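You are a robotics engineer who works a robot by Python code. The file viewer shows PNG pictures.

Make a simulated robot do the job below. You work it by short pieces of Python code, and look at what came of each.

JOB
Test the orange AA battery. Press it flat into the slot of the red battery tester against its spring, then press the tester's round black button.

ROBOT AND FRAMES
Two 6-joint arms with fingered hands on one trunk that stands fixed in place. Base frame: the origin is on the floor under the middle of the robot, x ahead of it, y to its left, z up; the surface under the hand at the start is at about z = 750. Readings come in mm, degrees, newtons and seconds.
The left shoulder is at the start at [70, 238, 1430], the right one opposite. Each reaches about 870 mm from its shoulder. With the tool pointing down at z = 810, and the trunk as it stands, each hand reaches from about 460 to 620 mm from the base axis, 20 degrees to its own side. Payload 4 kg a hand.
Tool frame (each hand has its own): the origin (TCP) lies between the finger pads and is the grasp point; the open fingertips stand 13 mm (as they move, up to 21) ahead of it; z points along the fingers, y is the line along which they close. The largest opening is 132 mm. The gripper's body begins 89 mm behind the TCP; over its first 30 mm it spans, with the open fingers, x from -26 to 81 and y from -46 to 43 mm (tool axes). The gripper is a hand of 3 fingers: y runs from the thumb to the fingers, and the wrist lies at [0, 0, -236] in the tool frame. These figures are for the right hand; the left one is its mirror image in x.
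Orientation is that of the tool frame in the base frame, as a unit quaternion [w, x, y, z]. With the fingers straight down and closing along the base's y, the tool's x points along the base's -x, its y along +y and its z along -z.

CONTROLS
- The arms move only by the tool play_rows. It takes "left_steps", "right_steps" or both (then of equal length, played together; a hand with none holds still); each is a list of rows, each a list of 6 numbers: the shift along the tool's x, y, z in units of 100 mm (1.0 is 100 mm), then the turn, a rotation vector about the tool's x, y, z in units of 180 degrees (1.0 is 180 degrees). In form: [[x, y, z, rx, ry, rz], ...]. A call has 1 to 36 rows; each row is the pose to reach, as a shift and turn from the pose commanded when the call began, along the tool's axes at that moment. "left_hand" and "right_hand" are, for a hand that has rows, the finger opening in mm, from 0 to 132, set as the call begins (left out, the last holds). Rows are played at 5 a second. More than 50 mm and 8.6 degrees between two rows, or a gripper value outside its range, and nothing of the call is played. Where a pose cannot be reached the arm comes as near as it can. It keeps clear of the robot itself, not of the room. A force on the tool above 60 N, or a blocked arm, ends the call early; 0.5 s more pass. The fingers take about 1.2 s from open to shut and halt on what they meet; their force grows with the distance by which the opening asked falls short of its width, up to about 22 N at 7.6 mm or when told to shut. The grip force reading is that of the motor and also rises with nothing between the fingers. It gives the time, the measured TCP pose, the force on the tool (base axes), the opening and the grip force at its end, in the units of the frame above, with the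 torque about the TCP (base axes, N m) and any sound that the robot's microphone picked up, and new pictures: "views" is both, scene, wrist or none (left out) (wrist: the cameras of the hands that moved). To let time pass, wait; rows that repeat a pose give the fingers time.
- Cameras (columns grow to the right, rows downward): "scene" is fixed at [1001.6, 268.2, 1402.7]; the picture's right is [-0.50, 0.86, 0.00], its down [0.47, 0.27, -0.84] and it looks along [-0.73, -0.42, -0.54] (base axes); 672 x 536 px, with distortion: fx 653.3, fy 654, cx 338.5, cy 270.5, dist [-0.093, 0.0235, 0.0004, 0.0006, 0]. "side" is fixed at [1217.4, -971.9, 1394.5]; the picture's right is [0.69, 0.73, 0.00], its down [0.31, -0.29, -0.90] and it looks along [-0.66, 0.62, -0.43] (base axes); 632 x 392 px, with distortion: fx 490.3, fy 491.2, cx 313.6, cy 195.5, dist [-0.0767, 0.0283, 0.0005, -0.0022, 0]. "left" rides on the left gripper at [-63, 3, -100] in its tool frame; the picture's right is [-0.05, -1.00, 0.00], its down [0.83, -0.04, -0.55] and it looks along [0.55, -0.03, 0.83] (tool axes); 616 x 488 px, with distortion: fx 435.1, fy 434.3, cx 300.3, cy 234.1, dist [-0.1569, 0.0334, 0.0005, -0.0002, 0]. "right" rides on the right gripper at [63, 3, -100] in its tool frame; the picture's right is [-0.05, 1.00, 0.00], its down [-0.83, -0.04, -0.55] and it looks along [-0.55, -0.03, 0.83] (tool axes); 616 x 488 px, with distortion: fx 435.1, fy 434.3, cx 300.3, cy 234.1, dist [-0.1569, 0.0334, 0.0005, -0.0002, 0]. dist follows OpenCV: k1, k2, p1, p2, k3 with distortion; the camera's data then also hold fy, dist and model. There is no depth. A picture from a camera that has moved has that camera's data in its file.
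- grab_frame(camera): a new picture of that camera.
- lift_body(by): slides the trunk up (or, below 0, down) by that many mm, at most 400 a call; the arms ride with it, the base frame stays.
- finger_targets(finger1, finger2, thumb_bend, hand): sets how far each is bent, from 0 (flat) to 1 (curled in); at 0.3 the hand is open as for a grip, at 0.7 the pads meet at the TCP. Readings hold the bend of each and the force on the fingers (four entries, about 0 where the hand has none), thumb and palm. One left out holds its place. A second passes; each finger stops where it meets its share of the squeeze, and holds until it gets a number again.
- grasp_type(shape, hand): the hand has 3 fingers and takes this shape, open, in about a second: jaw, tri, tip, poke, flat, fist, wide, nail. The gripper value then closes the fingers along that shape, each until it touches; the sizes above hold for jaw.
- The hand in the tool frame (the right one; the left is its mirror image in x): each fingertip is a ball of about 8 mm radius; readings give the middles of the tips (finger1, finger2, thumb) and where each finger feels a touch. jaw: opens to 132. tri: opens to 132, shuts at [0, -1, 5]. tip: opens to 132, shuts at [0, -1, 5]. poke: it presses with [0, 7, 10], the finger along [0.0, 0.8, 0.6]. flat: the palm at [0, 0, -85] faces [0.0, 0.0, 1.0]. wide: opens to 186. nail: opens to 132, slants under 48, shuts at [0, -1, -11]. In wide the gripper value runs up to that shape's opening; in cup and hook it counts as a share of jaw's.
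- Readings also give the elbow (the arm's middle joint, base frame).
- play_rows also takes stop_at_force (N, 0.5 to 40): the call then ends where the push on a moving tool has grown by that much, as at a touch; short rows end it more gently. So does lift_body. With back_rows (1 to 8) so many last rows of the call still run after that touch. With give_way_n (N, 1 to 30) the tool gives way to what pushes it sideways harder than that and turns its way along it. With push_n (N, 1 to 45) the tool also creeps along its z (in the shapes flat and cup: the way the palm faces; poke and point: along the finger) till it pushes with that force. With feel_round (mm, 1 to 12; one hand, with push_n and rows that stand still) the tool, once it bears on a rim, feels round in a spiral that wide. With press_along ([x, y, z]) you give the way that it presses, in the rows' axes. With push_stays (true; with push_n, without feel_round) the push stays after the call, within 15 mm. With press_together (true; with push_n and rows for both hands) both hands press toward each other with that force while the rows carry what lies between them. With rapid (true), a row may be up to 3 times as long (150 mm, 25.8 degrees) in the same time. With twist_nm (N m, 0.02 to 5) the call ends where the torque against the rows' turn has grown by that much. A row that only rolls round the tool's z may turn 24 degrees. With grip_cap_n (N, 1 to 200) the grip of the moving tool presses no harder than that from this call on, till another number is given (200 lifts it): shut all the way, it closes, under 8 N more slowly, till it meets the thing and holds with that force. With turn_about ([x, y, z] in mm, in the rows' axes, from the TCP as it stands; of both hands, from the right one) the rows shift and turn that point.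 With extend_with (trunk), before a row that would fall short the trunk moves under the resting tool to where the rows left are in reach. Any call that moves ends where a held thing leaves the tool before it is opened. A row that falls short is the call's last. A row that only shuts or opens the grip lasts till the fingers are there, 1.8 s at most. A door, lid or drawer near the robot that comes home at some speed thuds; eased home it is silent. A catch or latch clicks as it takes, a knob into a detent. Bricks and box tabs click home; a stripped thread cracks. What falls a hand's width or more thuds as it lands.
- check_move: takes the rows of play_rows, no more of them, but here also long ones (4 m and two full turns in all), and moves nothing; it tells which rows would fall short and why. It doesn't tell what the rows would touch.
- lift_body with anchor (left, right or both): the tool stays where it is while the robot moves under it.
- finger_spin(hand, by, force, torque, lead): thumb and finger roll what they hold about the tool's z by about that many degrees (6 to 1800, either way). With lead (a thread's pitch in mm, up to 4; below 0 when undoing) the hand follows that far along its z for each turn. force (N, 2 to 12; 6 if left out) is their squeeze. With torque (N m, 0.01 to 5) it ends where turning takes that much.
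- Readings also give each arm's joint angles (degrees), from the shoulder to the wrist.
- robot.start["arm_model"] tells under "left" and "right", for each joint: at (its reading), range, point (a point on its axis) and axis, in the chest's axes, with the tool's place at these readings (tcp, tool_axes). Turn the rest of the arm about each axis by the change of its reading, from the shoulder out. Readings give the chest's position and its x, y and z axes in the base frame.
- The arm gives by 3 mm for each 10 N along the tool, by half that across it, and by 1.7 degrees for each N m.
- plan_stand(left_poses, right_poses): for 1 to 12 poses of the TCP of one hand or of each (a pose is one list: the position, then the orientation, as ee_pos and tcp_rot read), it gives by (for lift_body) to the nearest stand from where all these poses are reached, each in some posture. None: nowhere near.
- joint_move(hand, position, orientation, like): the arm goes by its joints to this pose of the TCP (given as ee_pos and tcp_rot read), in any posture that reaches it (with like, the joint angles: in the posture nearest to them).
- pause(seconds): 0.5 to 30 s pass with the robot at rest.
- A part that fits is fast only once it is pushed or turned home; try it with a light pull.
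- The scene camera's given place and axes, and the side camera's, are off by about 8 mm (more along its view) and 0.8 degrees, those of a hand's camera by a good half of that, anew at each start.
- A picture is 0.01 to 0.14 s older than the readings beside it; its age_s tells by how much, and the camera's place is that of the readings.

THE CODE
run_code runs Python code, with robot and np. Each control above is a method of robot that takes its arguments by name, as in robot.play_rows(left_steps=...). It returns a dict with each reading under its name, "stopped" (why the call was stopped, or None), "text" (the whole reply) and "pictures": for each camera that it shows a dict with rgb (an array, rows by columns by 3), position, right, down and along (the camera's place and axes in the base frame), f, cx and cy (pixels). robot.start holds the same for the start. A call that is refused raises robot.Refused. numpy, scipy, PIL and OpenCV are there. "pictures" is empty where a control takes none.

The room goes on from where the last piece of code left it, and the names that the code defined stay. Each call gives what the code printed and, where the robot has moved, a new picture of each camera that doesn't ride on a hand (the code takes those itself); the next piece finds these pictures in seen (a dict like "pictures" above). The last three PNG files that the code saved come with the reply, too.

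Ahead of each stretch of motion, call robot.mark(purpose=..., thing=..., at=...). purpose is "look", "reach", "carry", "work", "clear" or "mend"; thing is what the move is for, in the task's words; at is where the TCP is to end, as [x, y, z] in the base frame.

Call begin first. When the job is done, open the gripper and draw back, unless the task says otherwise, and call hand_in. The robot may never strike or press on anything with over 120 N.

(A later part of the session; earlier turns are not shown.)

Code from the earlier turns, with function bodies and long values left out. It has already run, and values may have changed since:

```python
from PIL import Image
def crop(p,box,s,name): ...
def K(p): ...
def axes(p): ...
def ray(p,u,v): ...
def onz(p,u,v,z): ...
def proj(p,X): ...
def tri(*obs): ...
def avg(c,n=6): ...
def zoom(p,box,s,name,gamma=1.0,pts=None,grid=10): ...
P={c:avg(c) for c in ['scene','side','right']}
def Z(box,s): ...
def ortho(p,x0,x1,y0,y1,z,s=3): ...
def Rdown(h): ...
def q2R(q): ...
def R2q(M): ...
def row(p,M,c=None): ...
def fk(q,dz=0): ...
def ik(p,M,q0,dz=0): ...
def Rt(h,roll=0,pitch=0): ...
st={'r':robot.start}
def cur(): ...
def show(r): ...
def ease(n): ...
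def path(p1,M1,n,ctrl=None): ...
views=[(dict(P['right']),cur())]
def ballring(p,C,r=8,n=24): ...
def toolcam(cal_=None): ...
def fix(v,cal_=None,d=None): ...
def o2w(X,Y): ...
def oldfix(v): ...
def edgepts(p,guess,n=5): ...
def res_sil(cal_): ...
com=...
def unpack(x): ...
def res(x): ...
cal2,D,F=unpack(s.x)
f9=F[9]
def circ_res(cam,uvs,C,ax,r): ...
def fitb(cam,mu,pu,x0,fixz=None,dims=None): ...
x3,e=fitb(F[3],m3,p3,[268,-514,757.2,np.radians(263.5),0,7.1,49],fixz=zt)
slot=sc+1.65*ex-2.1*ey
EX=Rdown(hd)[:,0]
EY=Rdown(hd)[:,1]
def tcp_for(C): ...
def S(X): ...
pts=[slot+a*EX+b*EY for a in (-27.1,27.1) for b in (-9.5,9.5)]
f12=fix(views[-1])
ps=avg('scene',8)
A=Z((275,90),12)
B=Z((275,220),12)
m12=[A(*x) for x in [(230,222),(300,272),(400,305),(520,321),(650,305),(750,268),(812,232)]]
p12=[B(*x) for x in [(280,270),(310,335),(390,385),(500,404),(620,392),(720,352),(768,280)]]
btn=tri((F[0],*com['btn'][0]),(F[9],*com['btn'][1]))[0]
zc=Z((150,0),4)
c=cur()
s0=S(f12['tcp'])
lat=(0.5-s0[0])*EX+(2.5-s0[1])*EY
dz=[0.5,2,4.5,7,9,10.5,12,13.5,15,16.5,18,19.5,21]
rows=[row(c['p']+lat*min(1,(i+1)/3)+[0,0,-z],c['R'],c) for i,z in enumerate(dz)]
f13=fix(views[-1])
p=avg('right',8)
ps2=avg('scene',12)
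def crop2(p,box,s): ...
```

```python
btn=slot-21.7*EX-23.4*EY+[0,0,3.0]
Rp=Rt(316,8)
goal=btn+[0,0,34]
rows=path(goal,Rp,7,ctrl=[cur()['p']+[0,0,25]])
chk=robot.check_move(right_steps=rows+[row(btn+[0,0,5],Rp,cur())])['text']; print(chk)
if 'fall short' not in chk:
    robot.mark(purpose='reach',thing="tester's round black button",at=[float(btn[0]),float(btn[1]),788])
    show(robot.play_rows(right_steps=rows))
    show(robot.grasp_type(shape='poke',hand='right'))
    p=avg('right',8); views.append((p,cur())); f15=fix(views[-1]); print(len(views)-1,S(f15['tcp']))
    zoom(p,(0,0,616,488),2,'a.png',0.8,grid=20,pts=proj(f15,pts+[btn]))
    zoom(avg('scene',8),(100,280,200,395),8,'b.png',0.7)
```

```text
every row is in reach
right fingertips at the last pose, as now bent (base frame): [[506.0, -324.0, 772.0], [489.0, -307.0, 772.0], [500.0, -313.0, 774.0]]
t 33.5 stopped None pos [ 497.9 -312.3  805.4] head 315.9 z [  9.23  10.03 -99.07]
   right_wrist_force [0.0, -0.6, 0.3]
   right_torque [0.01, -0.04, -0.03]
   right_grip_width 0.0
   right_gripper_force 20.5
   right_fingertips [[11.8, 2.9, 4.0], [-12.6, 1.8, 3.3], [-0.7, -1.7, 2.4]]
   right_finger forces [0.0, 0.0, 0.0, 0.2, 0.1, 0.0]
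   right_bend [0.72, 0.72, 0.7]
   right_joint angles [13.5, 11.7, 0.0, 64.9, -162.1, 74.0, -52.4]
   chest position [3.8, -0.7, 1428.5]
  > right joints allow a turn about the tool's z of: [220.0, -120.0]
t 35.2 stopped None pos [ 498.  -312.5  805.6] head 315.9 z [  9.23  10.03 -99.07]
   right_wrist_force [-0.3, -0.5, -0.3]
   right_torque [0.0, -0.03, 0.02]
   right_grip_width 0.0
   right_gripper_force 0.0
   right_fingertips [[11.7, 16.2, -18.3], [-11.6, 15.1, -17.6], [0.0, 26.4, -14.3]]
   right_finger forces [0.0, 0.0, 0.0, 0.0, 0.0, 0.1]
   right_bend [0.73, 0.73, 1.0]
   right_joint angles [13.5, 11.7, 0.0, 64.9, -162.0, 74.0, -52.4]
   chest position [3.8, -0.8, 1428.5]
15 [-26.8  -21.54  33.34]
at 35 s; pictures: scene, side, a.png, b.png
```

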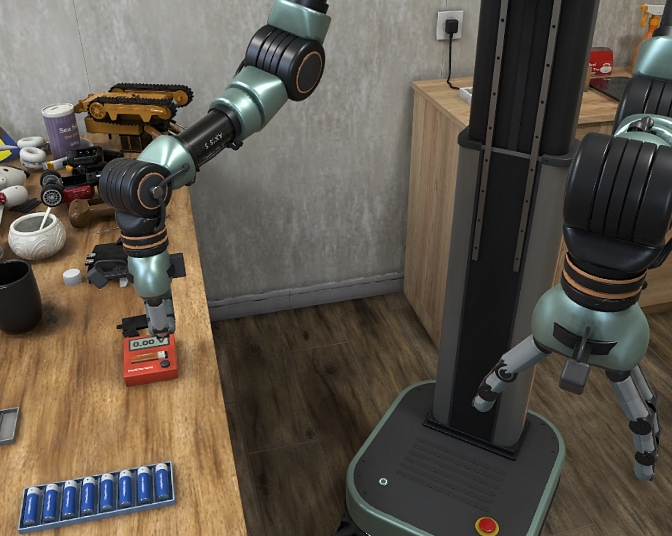

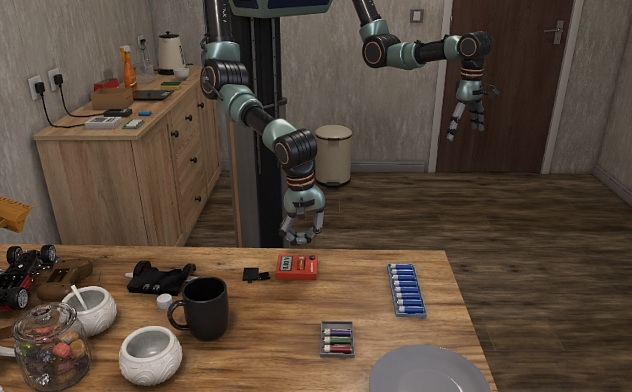

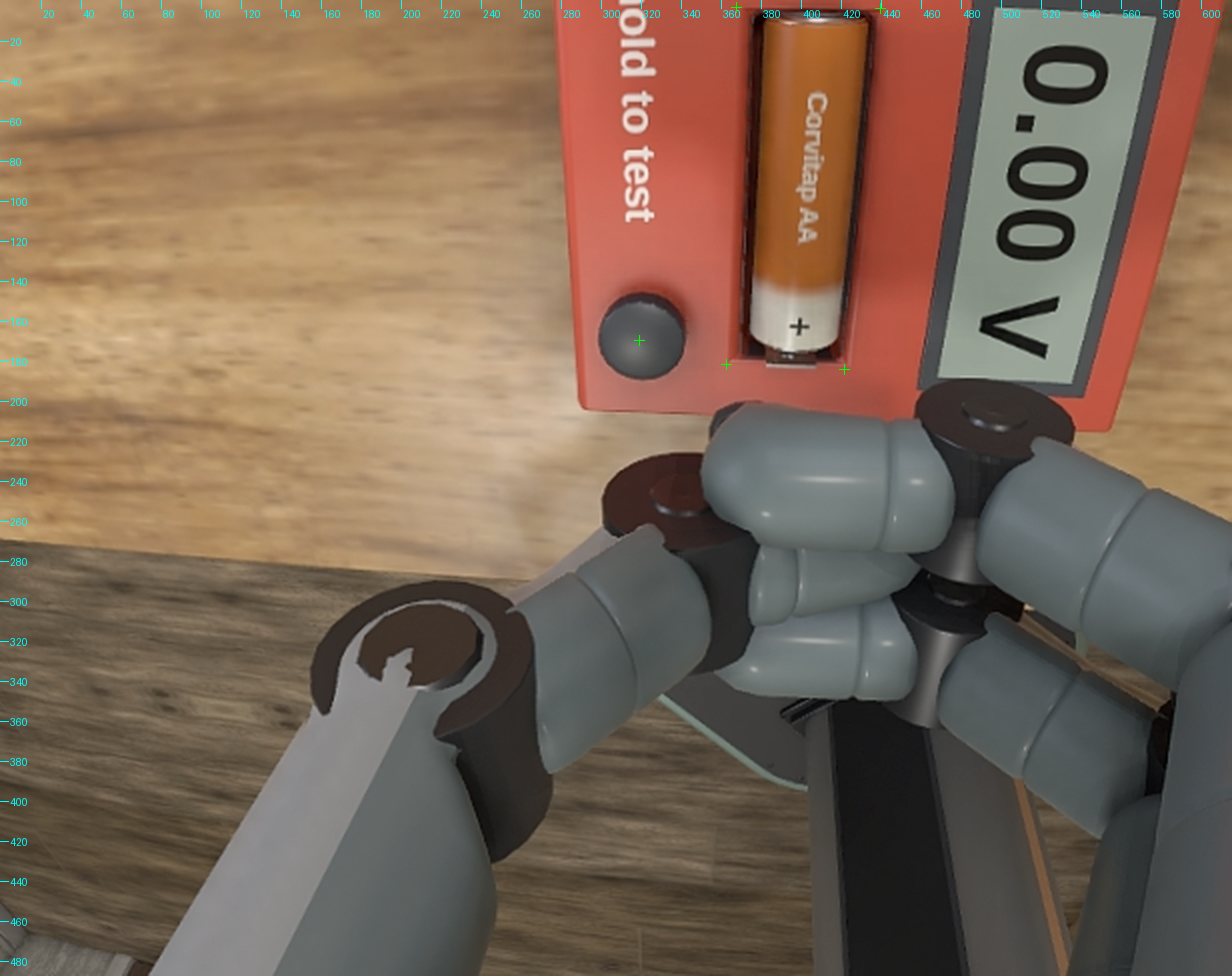

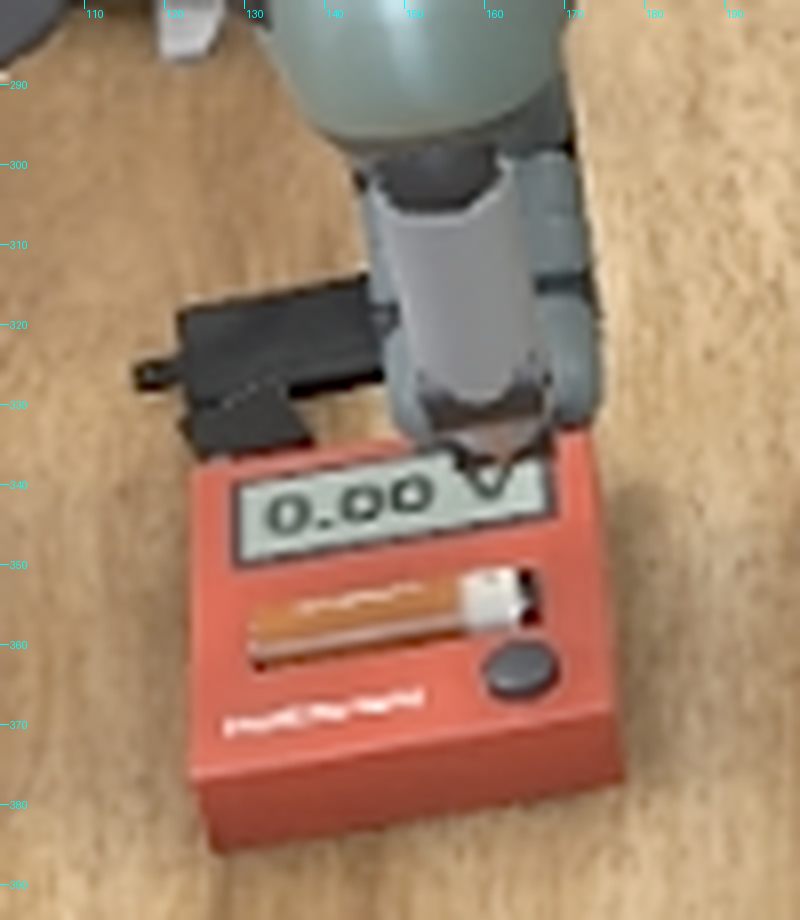

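```python
zoom(views[15][0],(360,135,440,195),12,'b.png',0.7)
c=cur(); s0=S(f15['tcp'])
d=(-21.7-s0[0])*EX+(-23.4-s0[1])*EY+[0,0,-4]
rows=[row(c['p']+d*t,c['R'],c) for t in [0.2,0.5,0.8,1.0]]
show(robot.play_rows(right_steps=rows,right_hand=132))
p=avg('right',6); views.append((p,cur())); f16=fix(views[-1]); print(len(views)-1,S(f16['tcp']))
tp=f16['tcp']+np.array(st['r']['right_fingertips'])@f16['Rt'].T; print([S(x) for x in tp])
zoom(p,(0,0,616,488),2,'a.png',0.8,grid=20,pts=proj(f16,pts+[btn]))
```

```text
t 36.4 stopped None pos [ 505.3 -314.4  800.8] head 315.9 z [  9.12  10.29 -99.05]
   right_wrist_force [-0.1, -1.0, 0.3]
   right_torque [-0.03, -0.01, -0.01]
   right_grip_width 0.0
   right_gripper_force 0.0
   right_fingertips [[11.4, 17.1, -20.0], [-12.2, 17.1, -19.4], [0.4, 27.4, -16.8]]
   right_finger forces [0.1, 0.0, 0.0, 0.0, 0.1, 0.1]
   right_bend [0.73, 0.73, 1.0]
   right_joint angles [14.9, 11.7, 0.0, 62.2, -161.9, 72.9, -53.1]
   chest position [3.8, -0.8, 1428.5]
  > right joints allow a turn about the tool's z of: [220.0, -120.0]
16 [-21.34 -25.23  29.63]
[array([-9.58, -5.73, 47.05]), array([-33.18,  -5.48,  46.58]), array([-20.47,   4.2 ,  42.53])]
at 36 s; pictures: scene, side, b.png, a.png
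```

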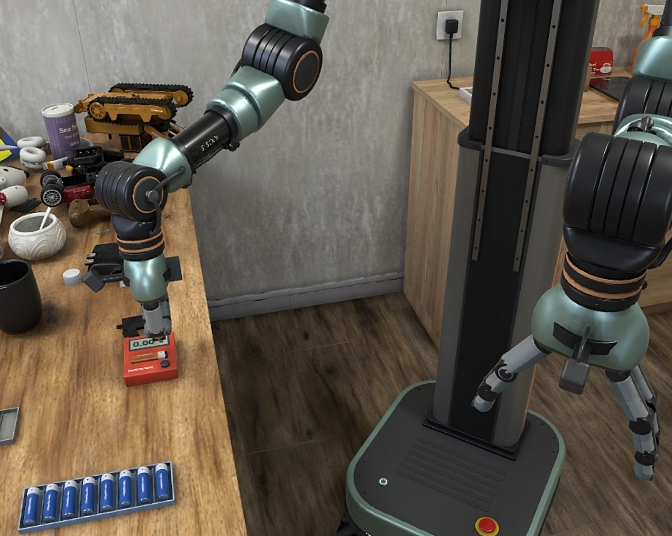

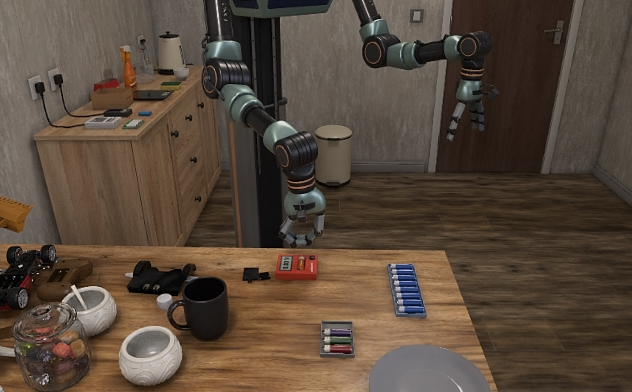

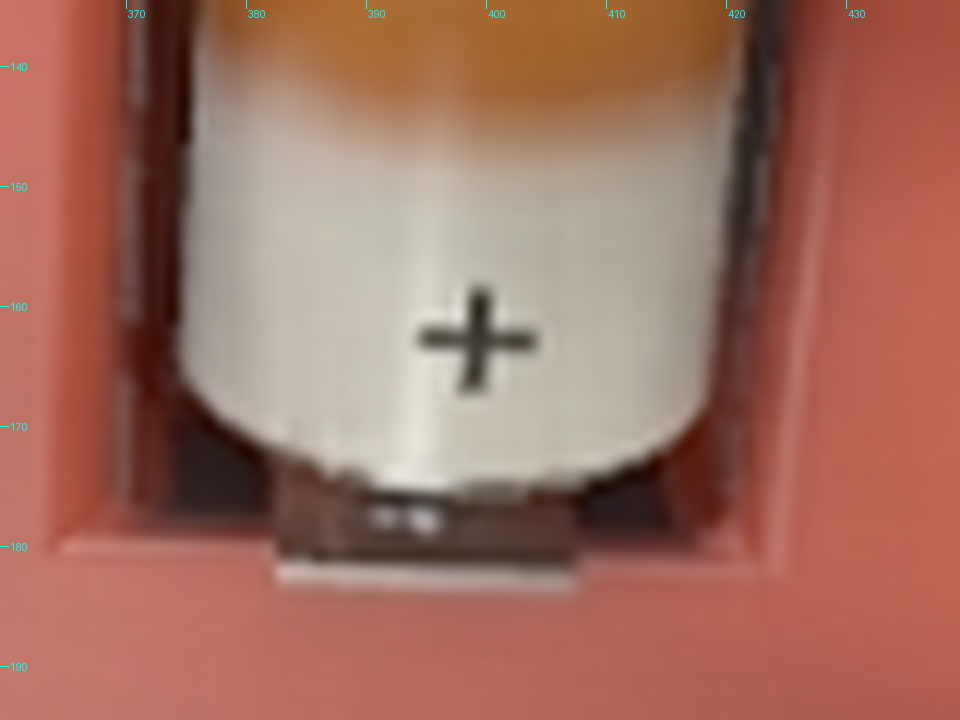

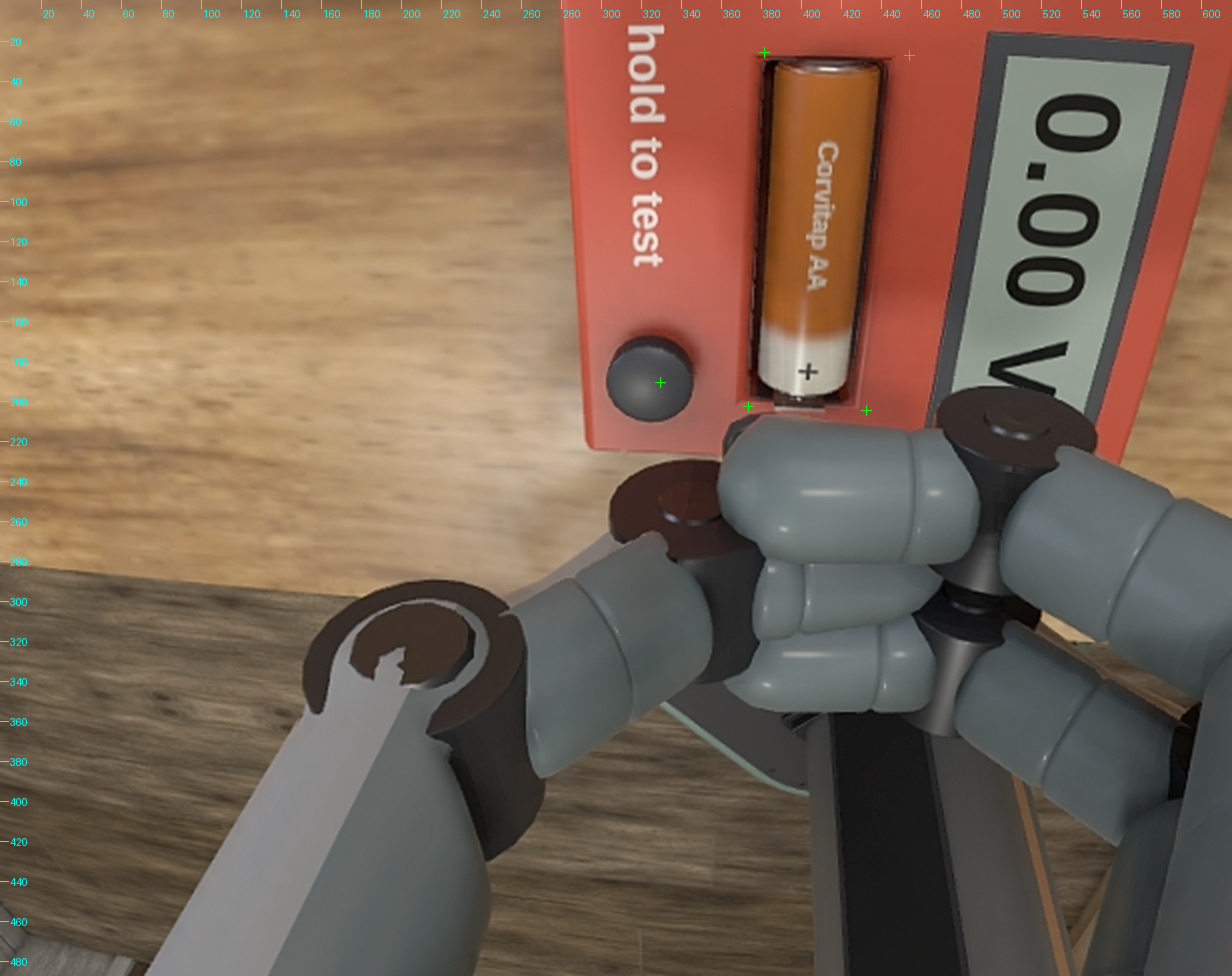

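```python
robot.mark(purpose='mend',thing="tester's round black button",at=[float(v) for v in cur()['p']])
show(robot.finger_targets(finger1=0.64,finger2=0.64,thumb_bend=0.6,hand='right'))
p=avg('right',6); views.append((p,cur())); f17=fix(views[-1]); print(len(views)-1,S(f17['tcp']))
tp=f17['tcp']+np.array(st['r']['right_fingertips'])@f17['Rt'].T; print([S(x) for x in tp])
zoom(p,(0,0,616,488),2,'a.png',0.8,grid=20,pts=proj(f17,pts+[btn]))
```

```text
t 37.7 stopped None pos [ 505.3 -314.4  800.8] head 315.9 z [  9.12  10.29 -99.05]
   right_wrist_force [0.0, 0.8, 0.5]
   right_torque [0.02, 0.01, -0.02]
   right_grip_width 0.0
   right_gripper_force 0.0
   right_fingertips [[11.9, 0.3, -12.7], [-11.8, -0.9, -14.0], [-0.4, 8.3, -10.4]]
   right_finger forces [0.0, 0.0, 0.0, 0.0, 0.1, 0.1]
   right_bend [0.79, 0.79, 0.81]
   right_joint angles [14.9, 11.7, 0.0, 62.2, -161.9, 72.9, -53.1]
   chest position [3.8, -0.8, 1428.5]
  > right_mean force: [-0.12, -0.01, 0.13]
17 [-21.34 -25.3   29.63]
[array([ -9.35, -23.44,  42.11]), array([-33.05, -24.12,  43.67]), array([-21.56, -15.66,  38.8 ])]
at 38 s; pictures: scene, side, a.png
```

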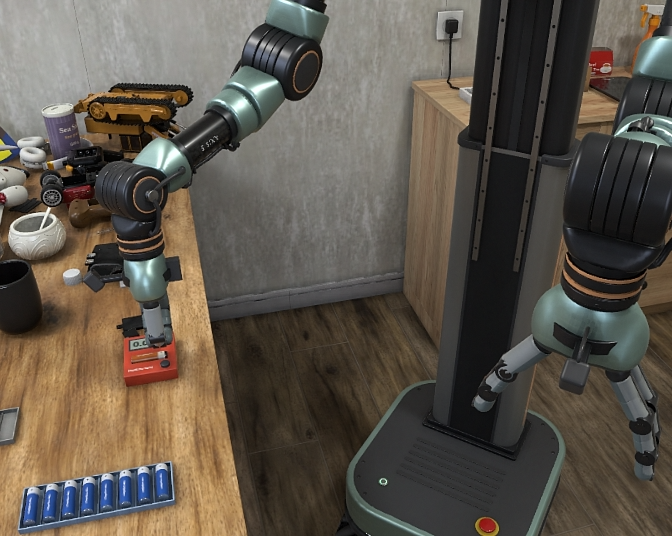

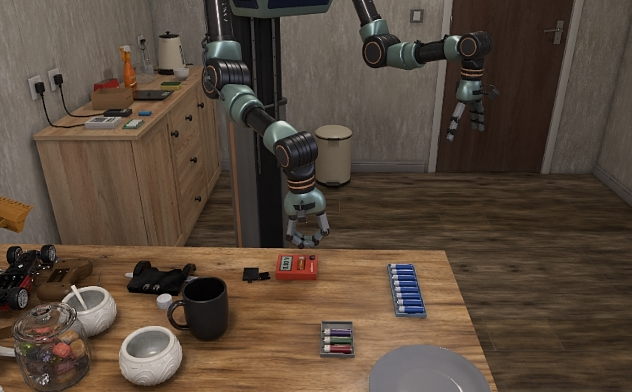

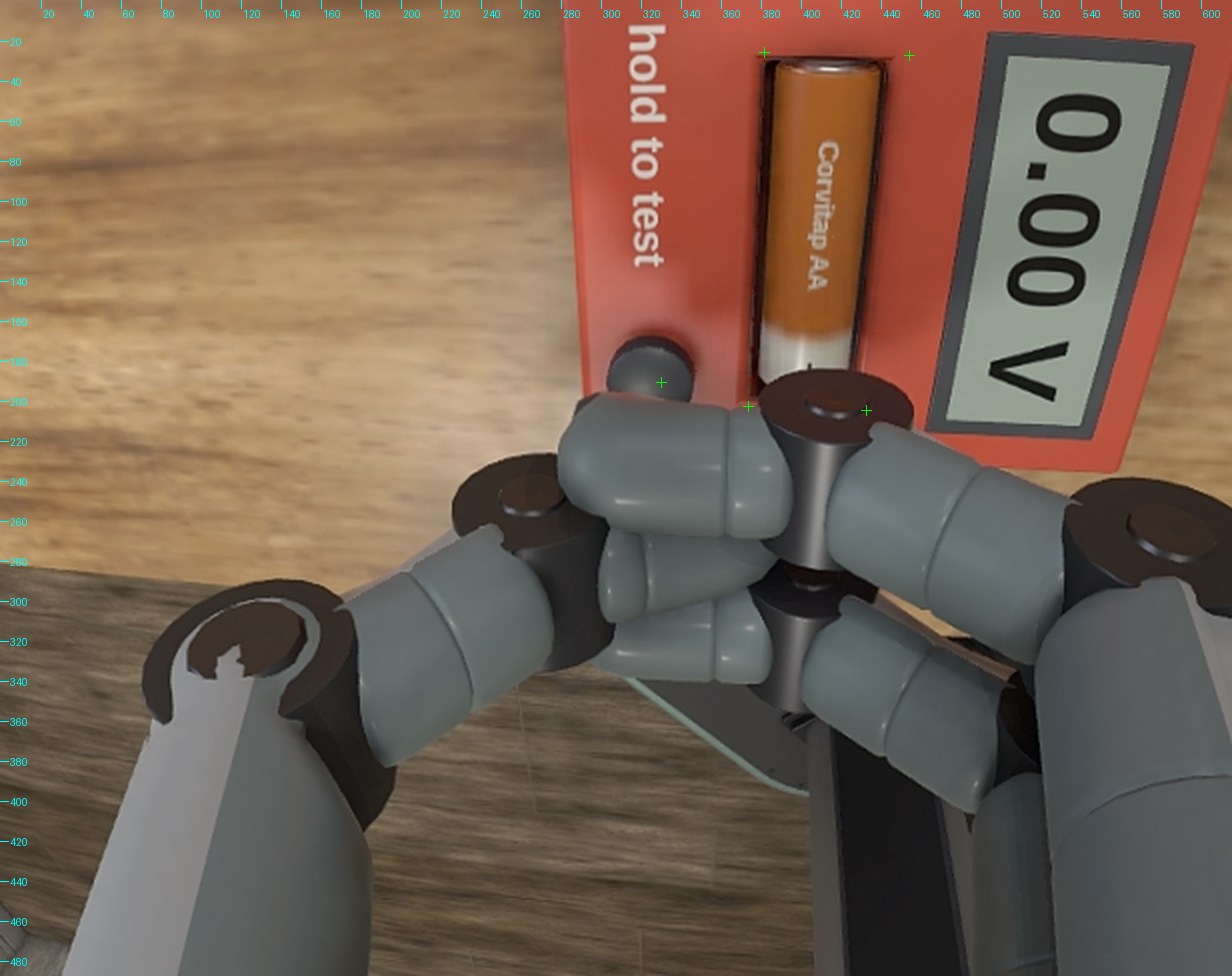

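```python
c=cur()
d=-10*EX-3*EY+np.array([0,0,18])
robot.mark(purpose='mend',thing="tester's round black button",at=[float(v) for v in c['p']+d])
show(robot.play_rows(right_steps=path(c['p']+d,c['R'],4)))
show(robot.grasp_type(shape='jaw',hand='right'))
p=avg('right',4); views.append((p,cur())); f18=fix(views[-1]); print(len(views)-1,S(f18['tcp']))
zoom(p,(0,0,616,488),2,'a.png',0.8,grid=20,pts=proj(f18,pts+[btn]))
```

```text
t 39.1 stopped None pos [ 499.2 -305.8  820.6] head 315.9 z [  9.23  10.03 -99.07]
   right_wrist_force [-0.3, 1.3, 0.1]
   right_torque [0.03, 0.02, 0.01]
   right_grip_width 0.0
   right_gripper_force 0.2
   right_fingertips [[12.0, -3.9, -11.0], [-11.7, -4.5, -11.1], [-0.6, 2.5, -8.8]]
   right_finger forces [0.0, 0.0, 0.0, 0.0, 0.0, 0.0]
   right_bend [0.79, 0.8, 0.75]
   right_joint angles [12.6, 11.4, 0.0, 69.0, -162.5, 77.0, -51.1]
   chest position [3.8, -0.8, 1428.5]
  > right joints allow a turn about the tool's z of: [220.0, -120.0]
t 40.0 stopped None pos [ 499.3 -305.9  820.7] head 315.9 z [  9.23  10.03 -99.07]
   right_wrist_force [0.0, 0.2, -1.0]
   right_torque [0.01, 0.01, -0.04]
   right_grip_width 125.9
   right_gripper_force 0.1
   right_fingertips [[12.0, 68.8, 6.6], [-11.5, 68.1, 6.9], [0.2, -70.3, 6.1]]
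   right_finger forces [0.1, 0.1, 0.0, 0.0, 0.0, 0.0]
   right_bend [0.33, 0.33, 0.32]
   right_joint angles [12.6, 11.5, 0.0, 69.0, -162.5, 77.0, -51.1]
   chest position [3.8, -0.7, 1428.5]
18 [-30.96 -27.12  48.45]
at 40 s; pictures: scene, side, a.png
```

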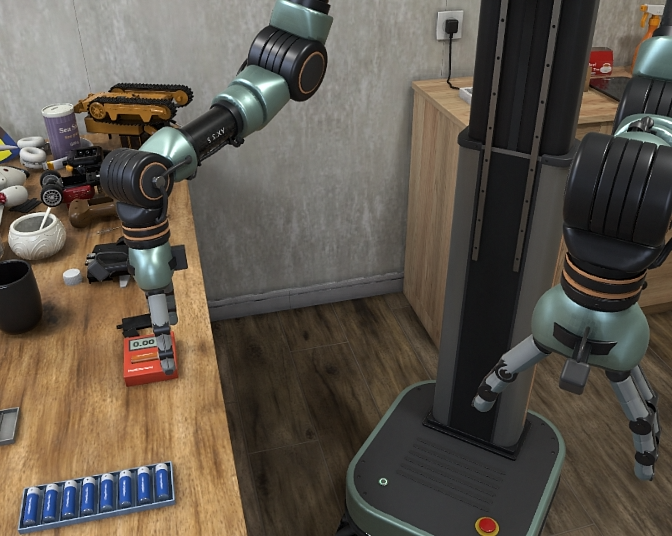

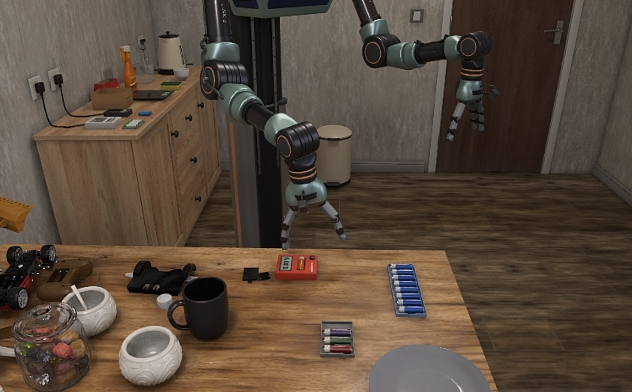

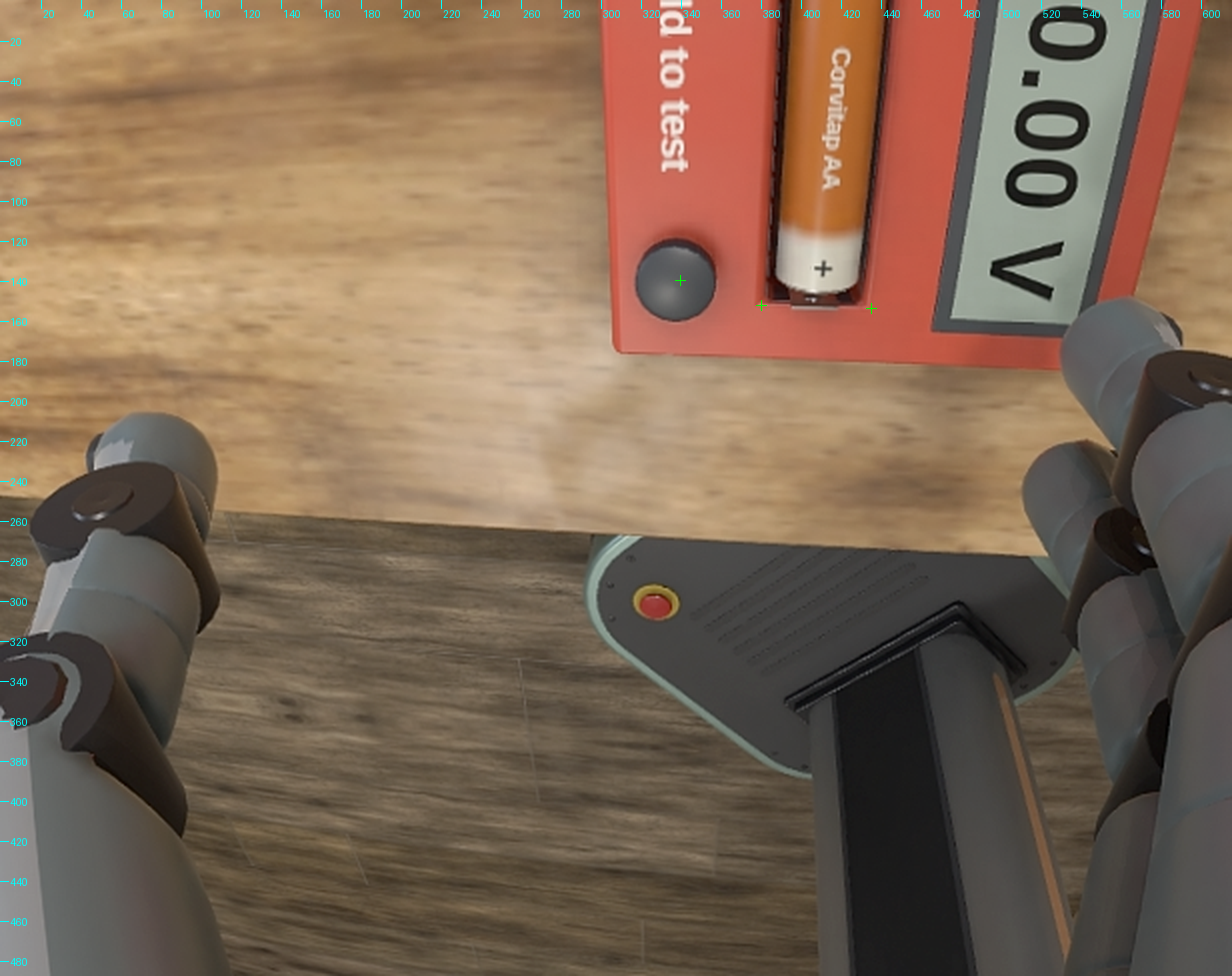

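```python
Rp=Rt(316,9)
tipl=np.array([12,13,5.])
goal=btn+[0,0,9+8]-Rp@tipl
rows=path(goal,Rp,7,ctrl=[goal+[0,0,18]])
chk=robot.check_move(right_steps=rows+[row(goal-[0,0,16],Rp,cur())])['text']; print(chk)
if 'fall short' not in chk:
    robot.mark(purpose='reach',thing="tester's round black button",at=[float(v) for v in goal])
    show(robot.play_rows(right_steps=rows,right_hand=10))
    p=avg('right',4); views.append((p,cur())); f19=fix(views[-1]); print(len(views)-1,S(f19['tcp']))
    tp=f19['tcp']+np.array(st['r']['right_fingertips'])@f19['Rt'].T; print([S(x) for x in tp], S(btn))
    zoom(p,(0,0,616,488),2,'a.png',0.8,grid=20,pts=proj(f19,pts+[btn]))
```

```text
every row is in reach
right fingertips at the last pose, as now bent (base frame): [[464.0, -356.0, 764.0], [448.0, -338.0, 764.0], [551.0, -248.0, 787.0]]
t 41.9 stopped None pos [ 502.2 -297.3  797.4] head 315.9 z [ 10.49  11.03 -98.83]
   right_wrist_force [0.2, 0.8, -0.1]
   right_torque [-0.01, -0.02, 0.02]
   right_grip_width 23.8
   right_gripper_force 0.0
   right_fingertips [[12.4, 14.9, 4.8], [-12.2, 14.7, 6.6], [0.3, -25.6, 4.2]]
   right_finger forces [0.1, 0.1, 0.0, 0.0, 0.0, 0.0]
   right_bend [0.66, 0.66, 0.6]
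   right_joint angles [13.8, 10.0, 0.0, 63.4, -163.0, 72.0, -52.3]
   chest position [3.8, -0.6, 1428.5]
  > right joints allow a turn about the tool's z of: [220.0, -120.0]
19 [-35.52 -35.03  25.73]
[array([-22.93, -21.21,  18.69]), array([-47.54, -21.32,  16.99]), array([-35.6 , -60.97,  25.47])] [-21.7 -23.4   3. ]
at 42 s; pictures: scene, side, a.png
```

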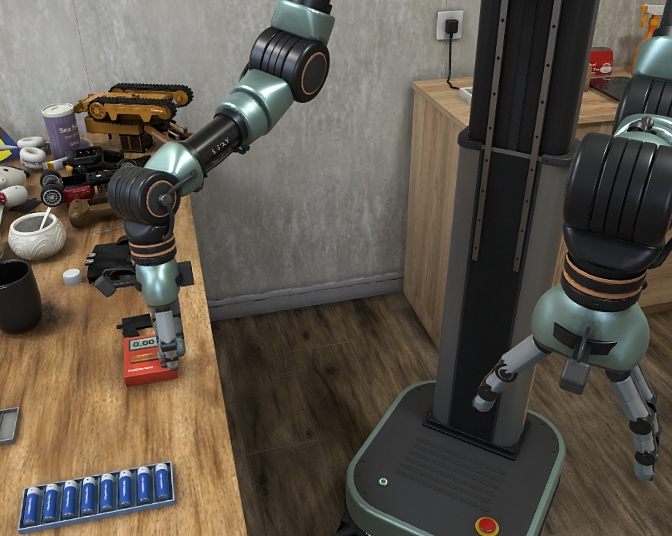

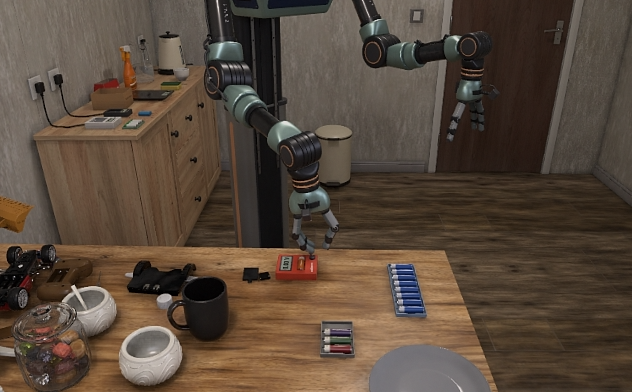

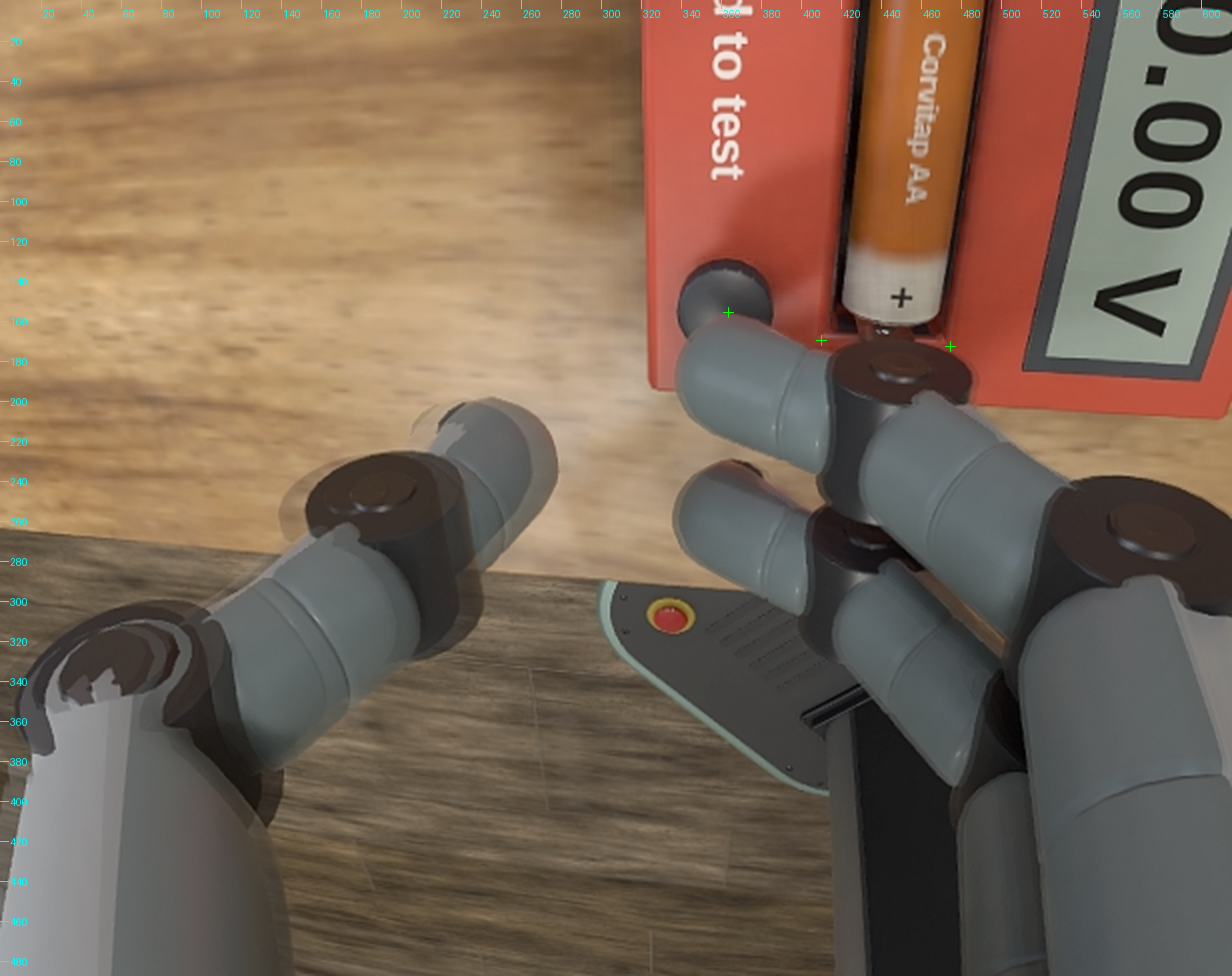

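```python
c=cur(); lat=1.0*EX-1.5*EY
Rq=Rt(316,9.7)
rows=[row(c['p']+lat,Rq,c)]*11
robot.mark(purpose='work',thing="tester's round black button",at=[float(v) for v in c['p']+lat-[0,0,10]])
dn=list(c['R'].T@np.array([0,0,-1.]))
show(robot.play_rows(right_steps=rows,push_n=6,press_along=dn,push_stays=True))
p=robot.grab_frame(camera='right')['pictures']['right']; views.append((p,cur())); f20=fix(views[-1]); print(len(views)-1,S(f20['tcp']))
tp=f20['tcp']+np.array(st['r']['right_fingertips'])@f20['Rt'].T; print([S(x) for x in tp], S(btn))
zoom(p,(0,0,616,488),2,'a.png',0.8,grid=20,pts=proj(f20,pts+[btn]))
zoom(robot.grab_frame(camera='scene')['pictures']['scene'],(100,300,200,395),8,'b.png',0.7)
```

```text
t 44.9 stopped None pos [ 505.2 -296.5  785.9] head 316.2 z [ 12.44  11.75 -98.52]
   right_wrist_force [-1.4, 0.4, 6.6]
   right_torque [-0.09, -0.03, 0.04]
   right_grip_width 10.1
   right_gripper_force 0.1
   right_fingertips [[11.9, 11.1, 3.2], [-11.9, 13.2, 5.5], [-0.4, -13.8, 3.8]]
   right_finger forces [7.0, 0.0, 0.0, 0.1, 0.0, 0.0]
   right_bend [0.68, 0.67, 0.67]
   right_joint angles [14.5, 9.9, 0.0, 60.0, -162.1, 68.4, -53.8]
   chest position [1.4, 1.2, 1428.7]
  > right_mean force: [-0.43, 0.23, 3.48]
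  > right_still pressing with: 6
  > right_touch: [[10.4, 9.4, 13.3], -, -]
  > right joints allow a turn about the tool's z of: [220.0, -110.0]
  > heard: click
20 [-33.22 -37.17  14.51]
[array([-21.08, -27.02,   9.54]), array([-44.82, -24.88,   6.73]), array([-33.89, -51.41,  13.13])] [-21.7 -23.4   3. ]
at 45 s; pictures: scene, side, a.png, b.png
```

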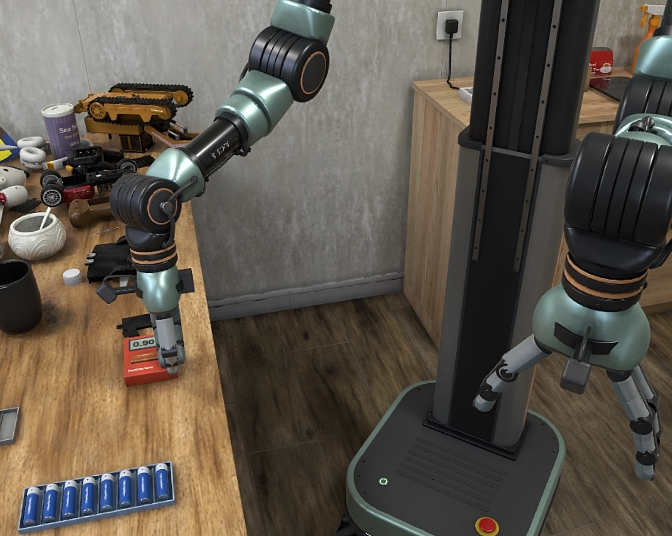

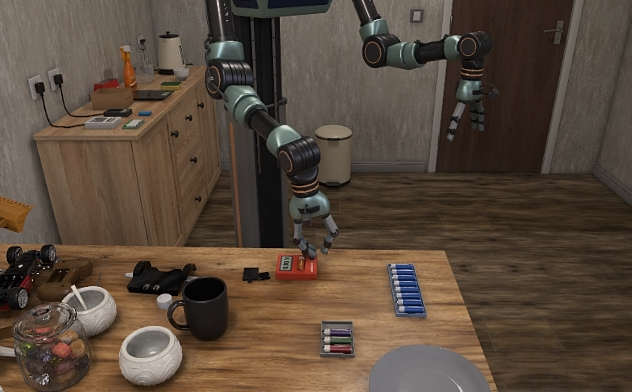

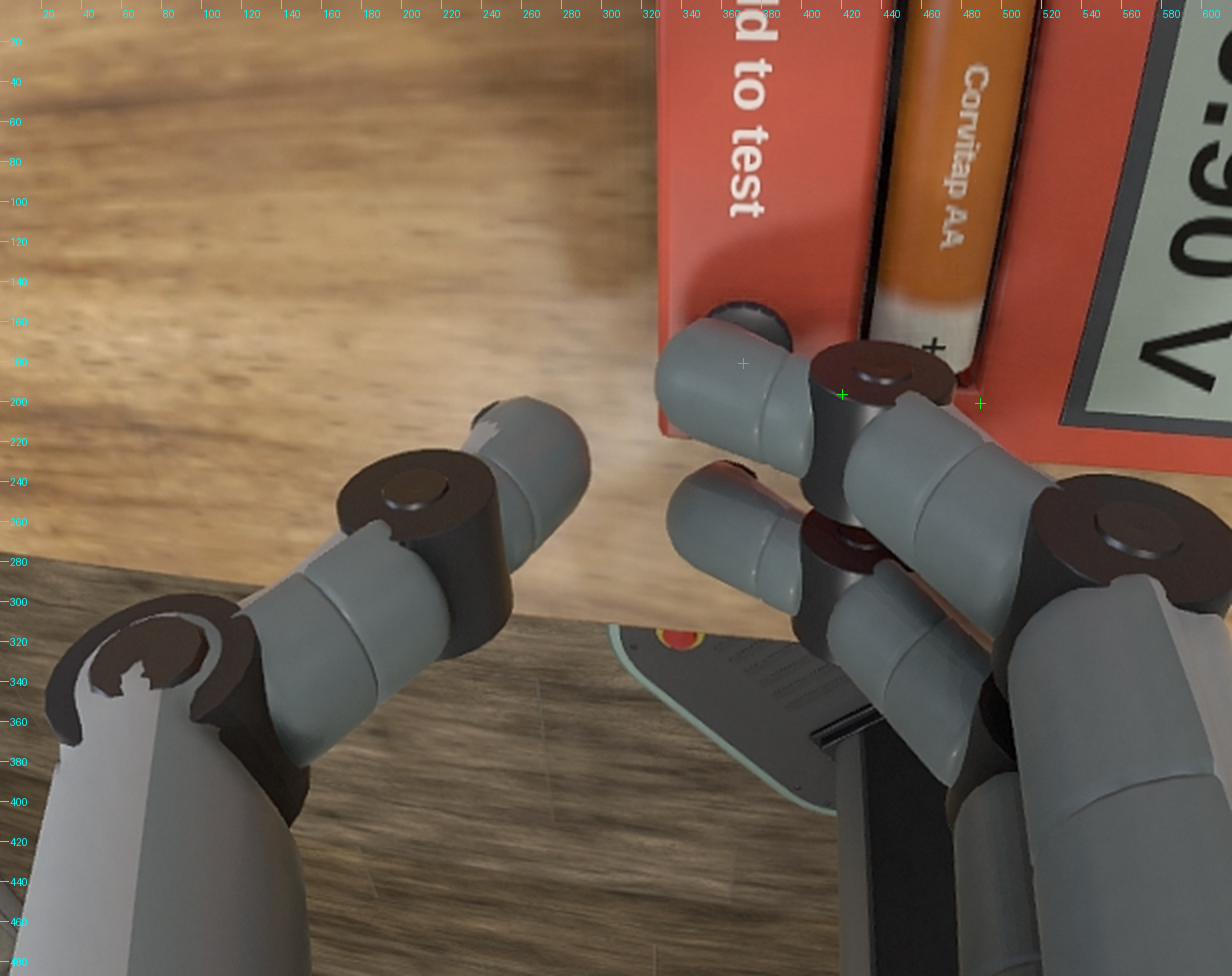

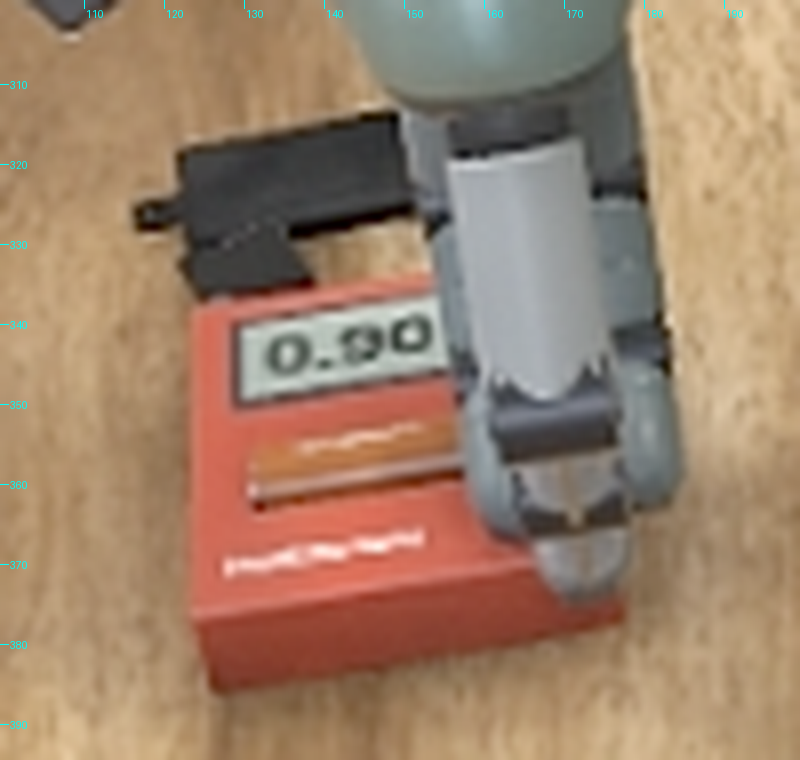

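```python
show(robot.pause(seconds=1.0))
zoom(robot.grab_frame(camera='scene')['pictures']['scene'],(100,300,200,395),6,'b.png',0.7)
c=cur()
up=c['p']+[0,0,35]
end=np.array([455,-335,915.]); Re=Rt(316,5)
# one smooth rise; the hand opens once the tip is clear
rows1=[row(c['p']+[0,0,z],c['R'],c) for z in [3,10,22,38]]
chk=robot.check_move(right_steps=rows1+[row(end,Re,c)])['text']; print(chk)
if 'fall short' not in chk:
    robot.mark(purpose='clear',thing="tester's round black button",at=list(end))
    show(robot.play_rows(right_steps=rows1))
    show(robot.play_rows(right_steps=path(end,Re,8,ctrl=[cur()['p']+[0,0,50]]),right_hand=132))
    p=avg('right',4); zoom(p,(0,0,616,488),2,'a.png',0.8,grid=0)
    ps3=avg('scene',8)
    Image.fromarray(np.hstack([crop2(q,(100,300,200,395),6) for q in [P['scene'],ps3]])).save('c.png')
```

```text
t 45.9 stopped None pos [ 504.7 -295.3  786.1] head 316.3 z [ 12.51  11.93 -98.49]
   right_wrist_force [0.3, 1.9, 6.6]
   right_torque [-0.09, -0.06, 0.02]
   right_grip_width 9.1
   right_gripper_force 0.1
   right_fingertips [[11.4, 11.7, 6.1], [-11.9, 13.2, 5.5], [-0.4, -13.8, 3.8]]
   right_finger forces [6.7, 0.1, 0.1, 0.1, 0.0, 0.0]
   right_bend [0.67, 0.67, 0.67]
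   right_joint angles [14.4, 9.9, 0.0, 60.5, -162.0, 68.6, -53.8]
   chest position [1.8, 1.3, 1428.7]
  > right_mean force: [-0.33, 0.84, 7.18]
  > right_still pressing with: 6
  > right_touch: [[10.9, 10.9, 14.7], -, -]
every row is in reach
right fingertips at the last pose, as now bent (base frame): [[455.0, -354.0, 906.0], [437.0, -338.0, 907.0], [464.0, -327.0, 911.0]]
t 47.3 stopped None pos [ 502.2 -296.9  821.2] head 316.3 z [ 12.14  12.08 -98.52]
   right_wrist_force [-0.9, -0.4, -0.7]
   right_torque [0.0, 0.02, 0.0]
   right_grip_width 10.2
   right_gripper_force 0.1
   right_fingertips [[12.6, 13.2, 5.7], [-11.9, 13.2, 5.5], [-0.4, -13.8, 3.8]]
   right_finger forces [0.0, 0.0, 0.1, 0.0, 0.0, 0.0]
   right_bend [0.67, 0.67, 0.67]
   right_joint angles [11.8, 11.0, 0.0, 70.1, -161.5, 75.7, -51.4]
   chest position [4.4, -0.4, 1430.1]
  > right joints allow a turn about the tool's z of: [220.0, -120.0]
t 49.5 stopped None pos [ 456.6 -334.4  917.1] head 316.0 z [  5.96   6.22 -99.63]
   right_wrist_force [-0.3, 0.2, 0.1]
   right_torque [-0.01, -0.04, 0.01]
   right_grip_width 130.7
   right_gripper_force 0.0
   right_fingertips [[12.4, 73.4, 5.2], [-12.4, 74.4, 4.4], [-0.1, -75.6, 4.0]]
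   right_finger forces [0.0, 0.1, 0.0, 0.0, 0.0, 0.0]
   right_bend [0.3, 0.3, 0.31]
   right_joint angles [4.5, 20.0, 0.0, 94.8, -156.3, 95.3, -44.0]
   chest position [4.2, -0.5, 1430.1]
  > right joints allow a turn about the tool's z of: [210.0, -120.0]
at 50 s; pictures: scene, side, b.png, a.png, c.png
```

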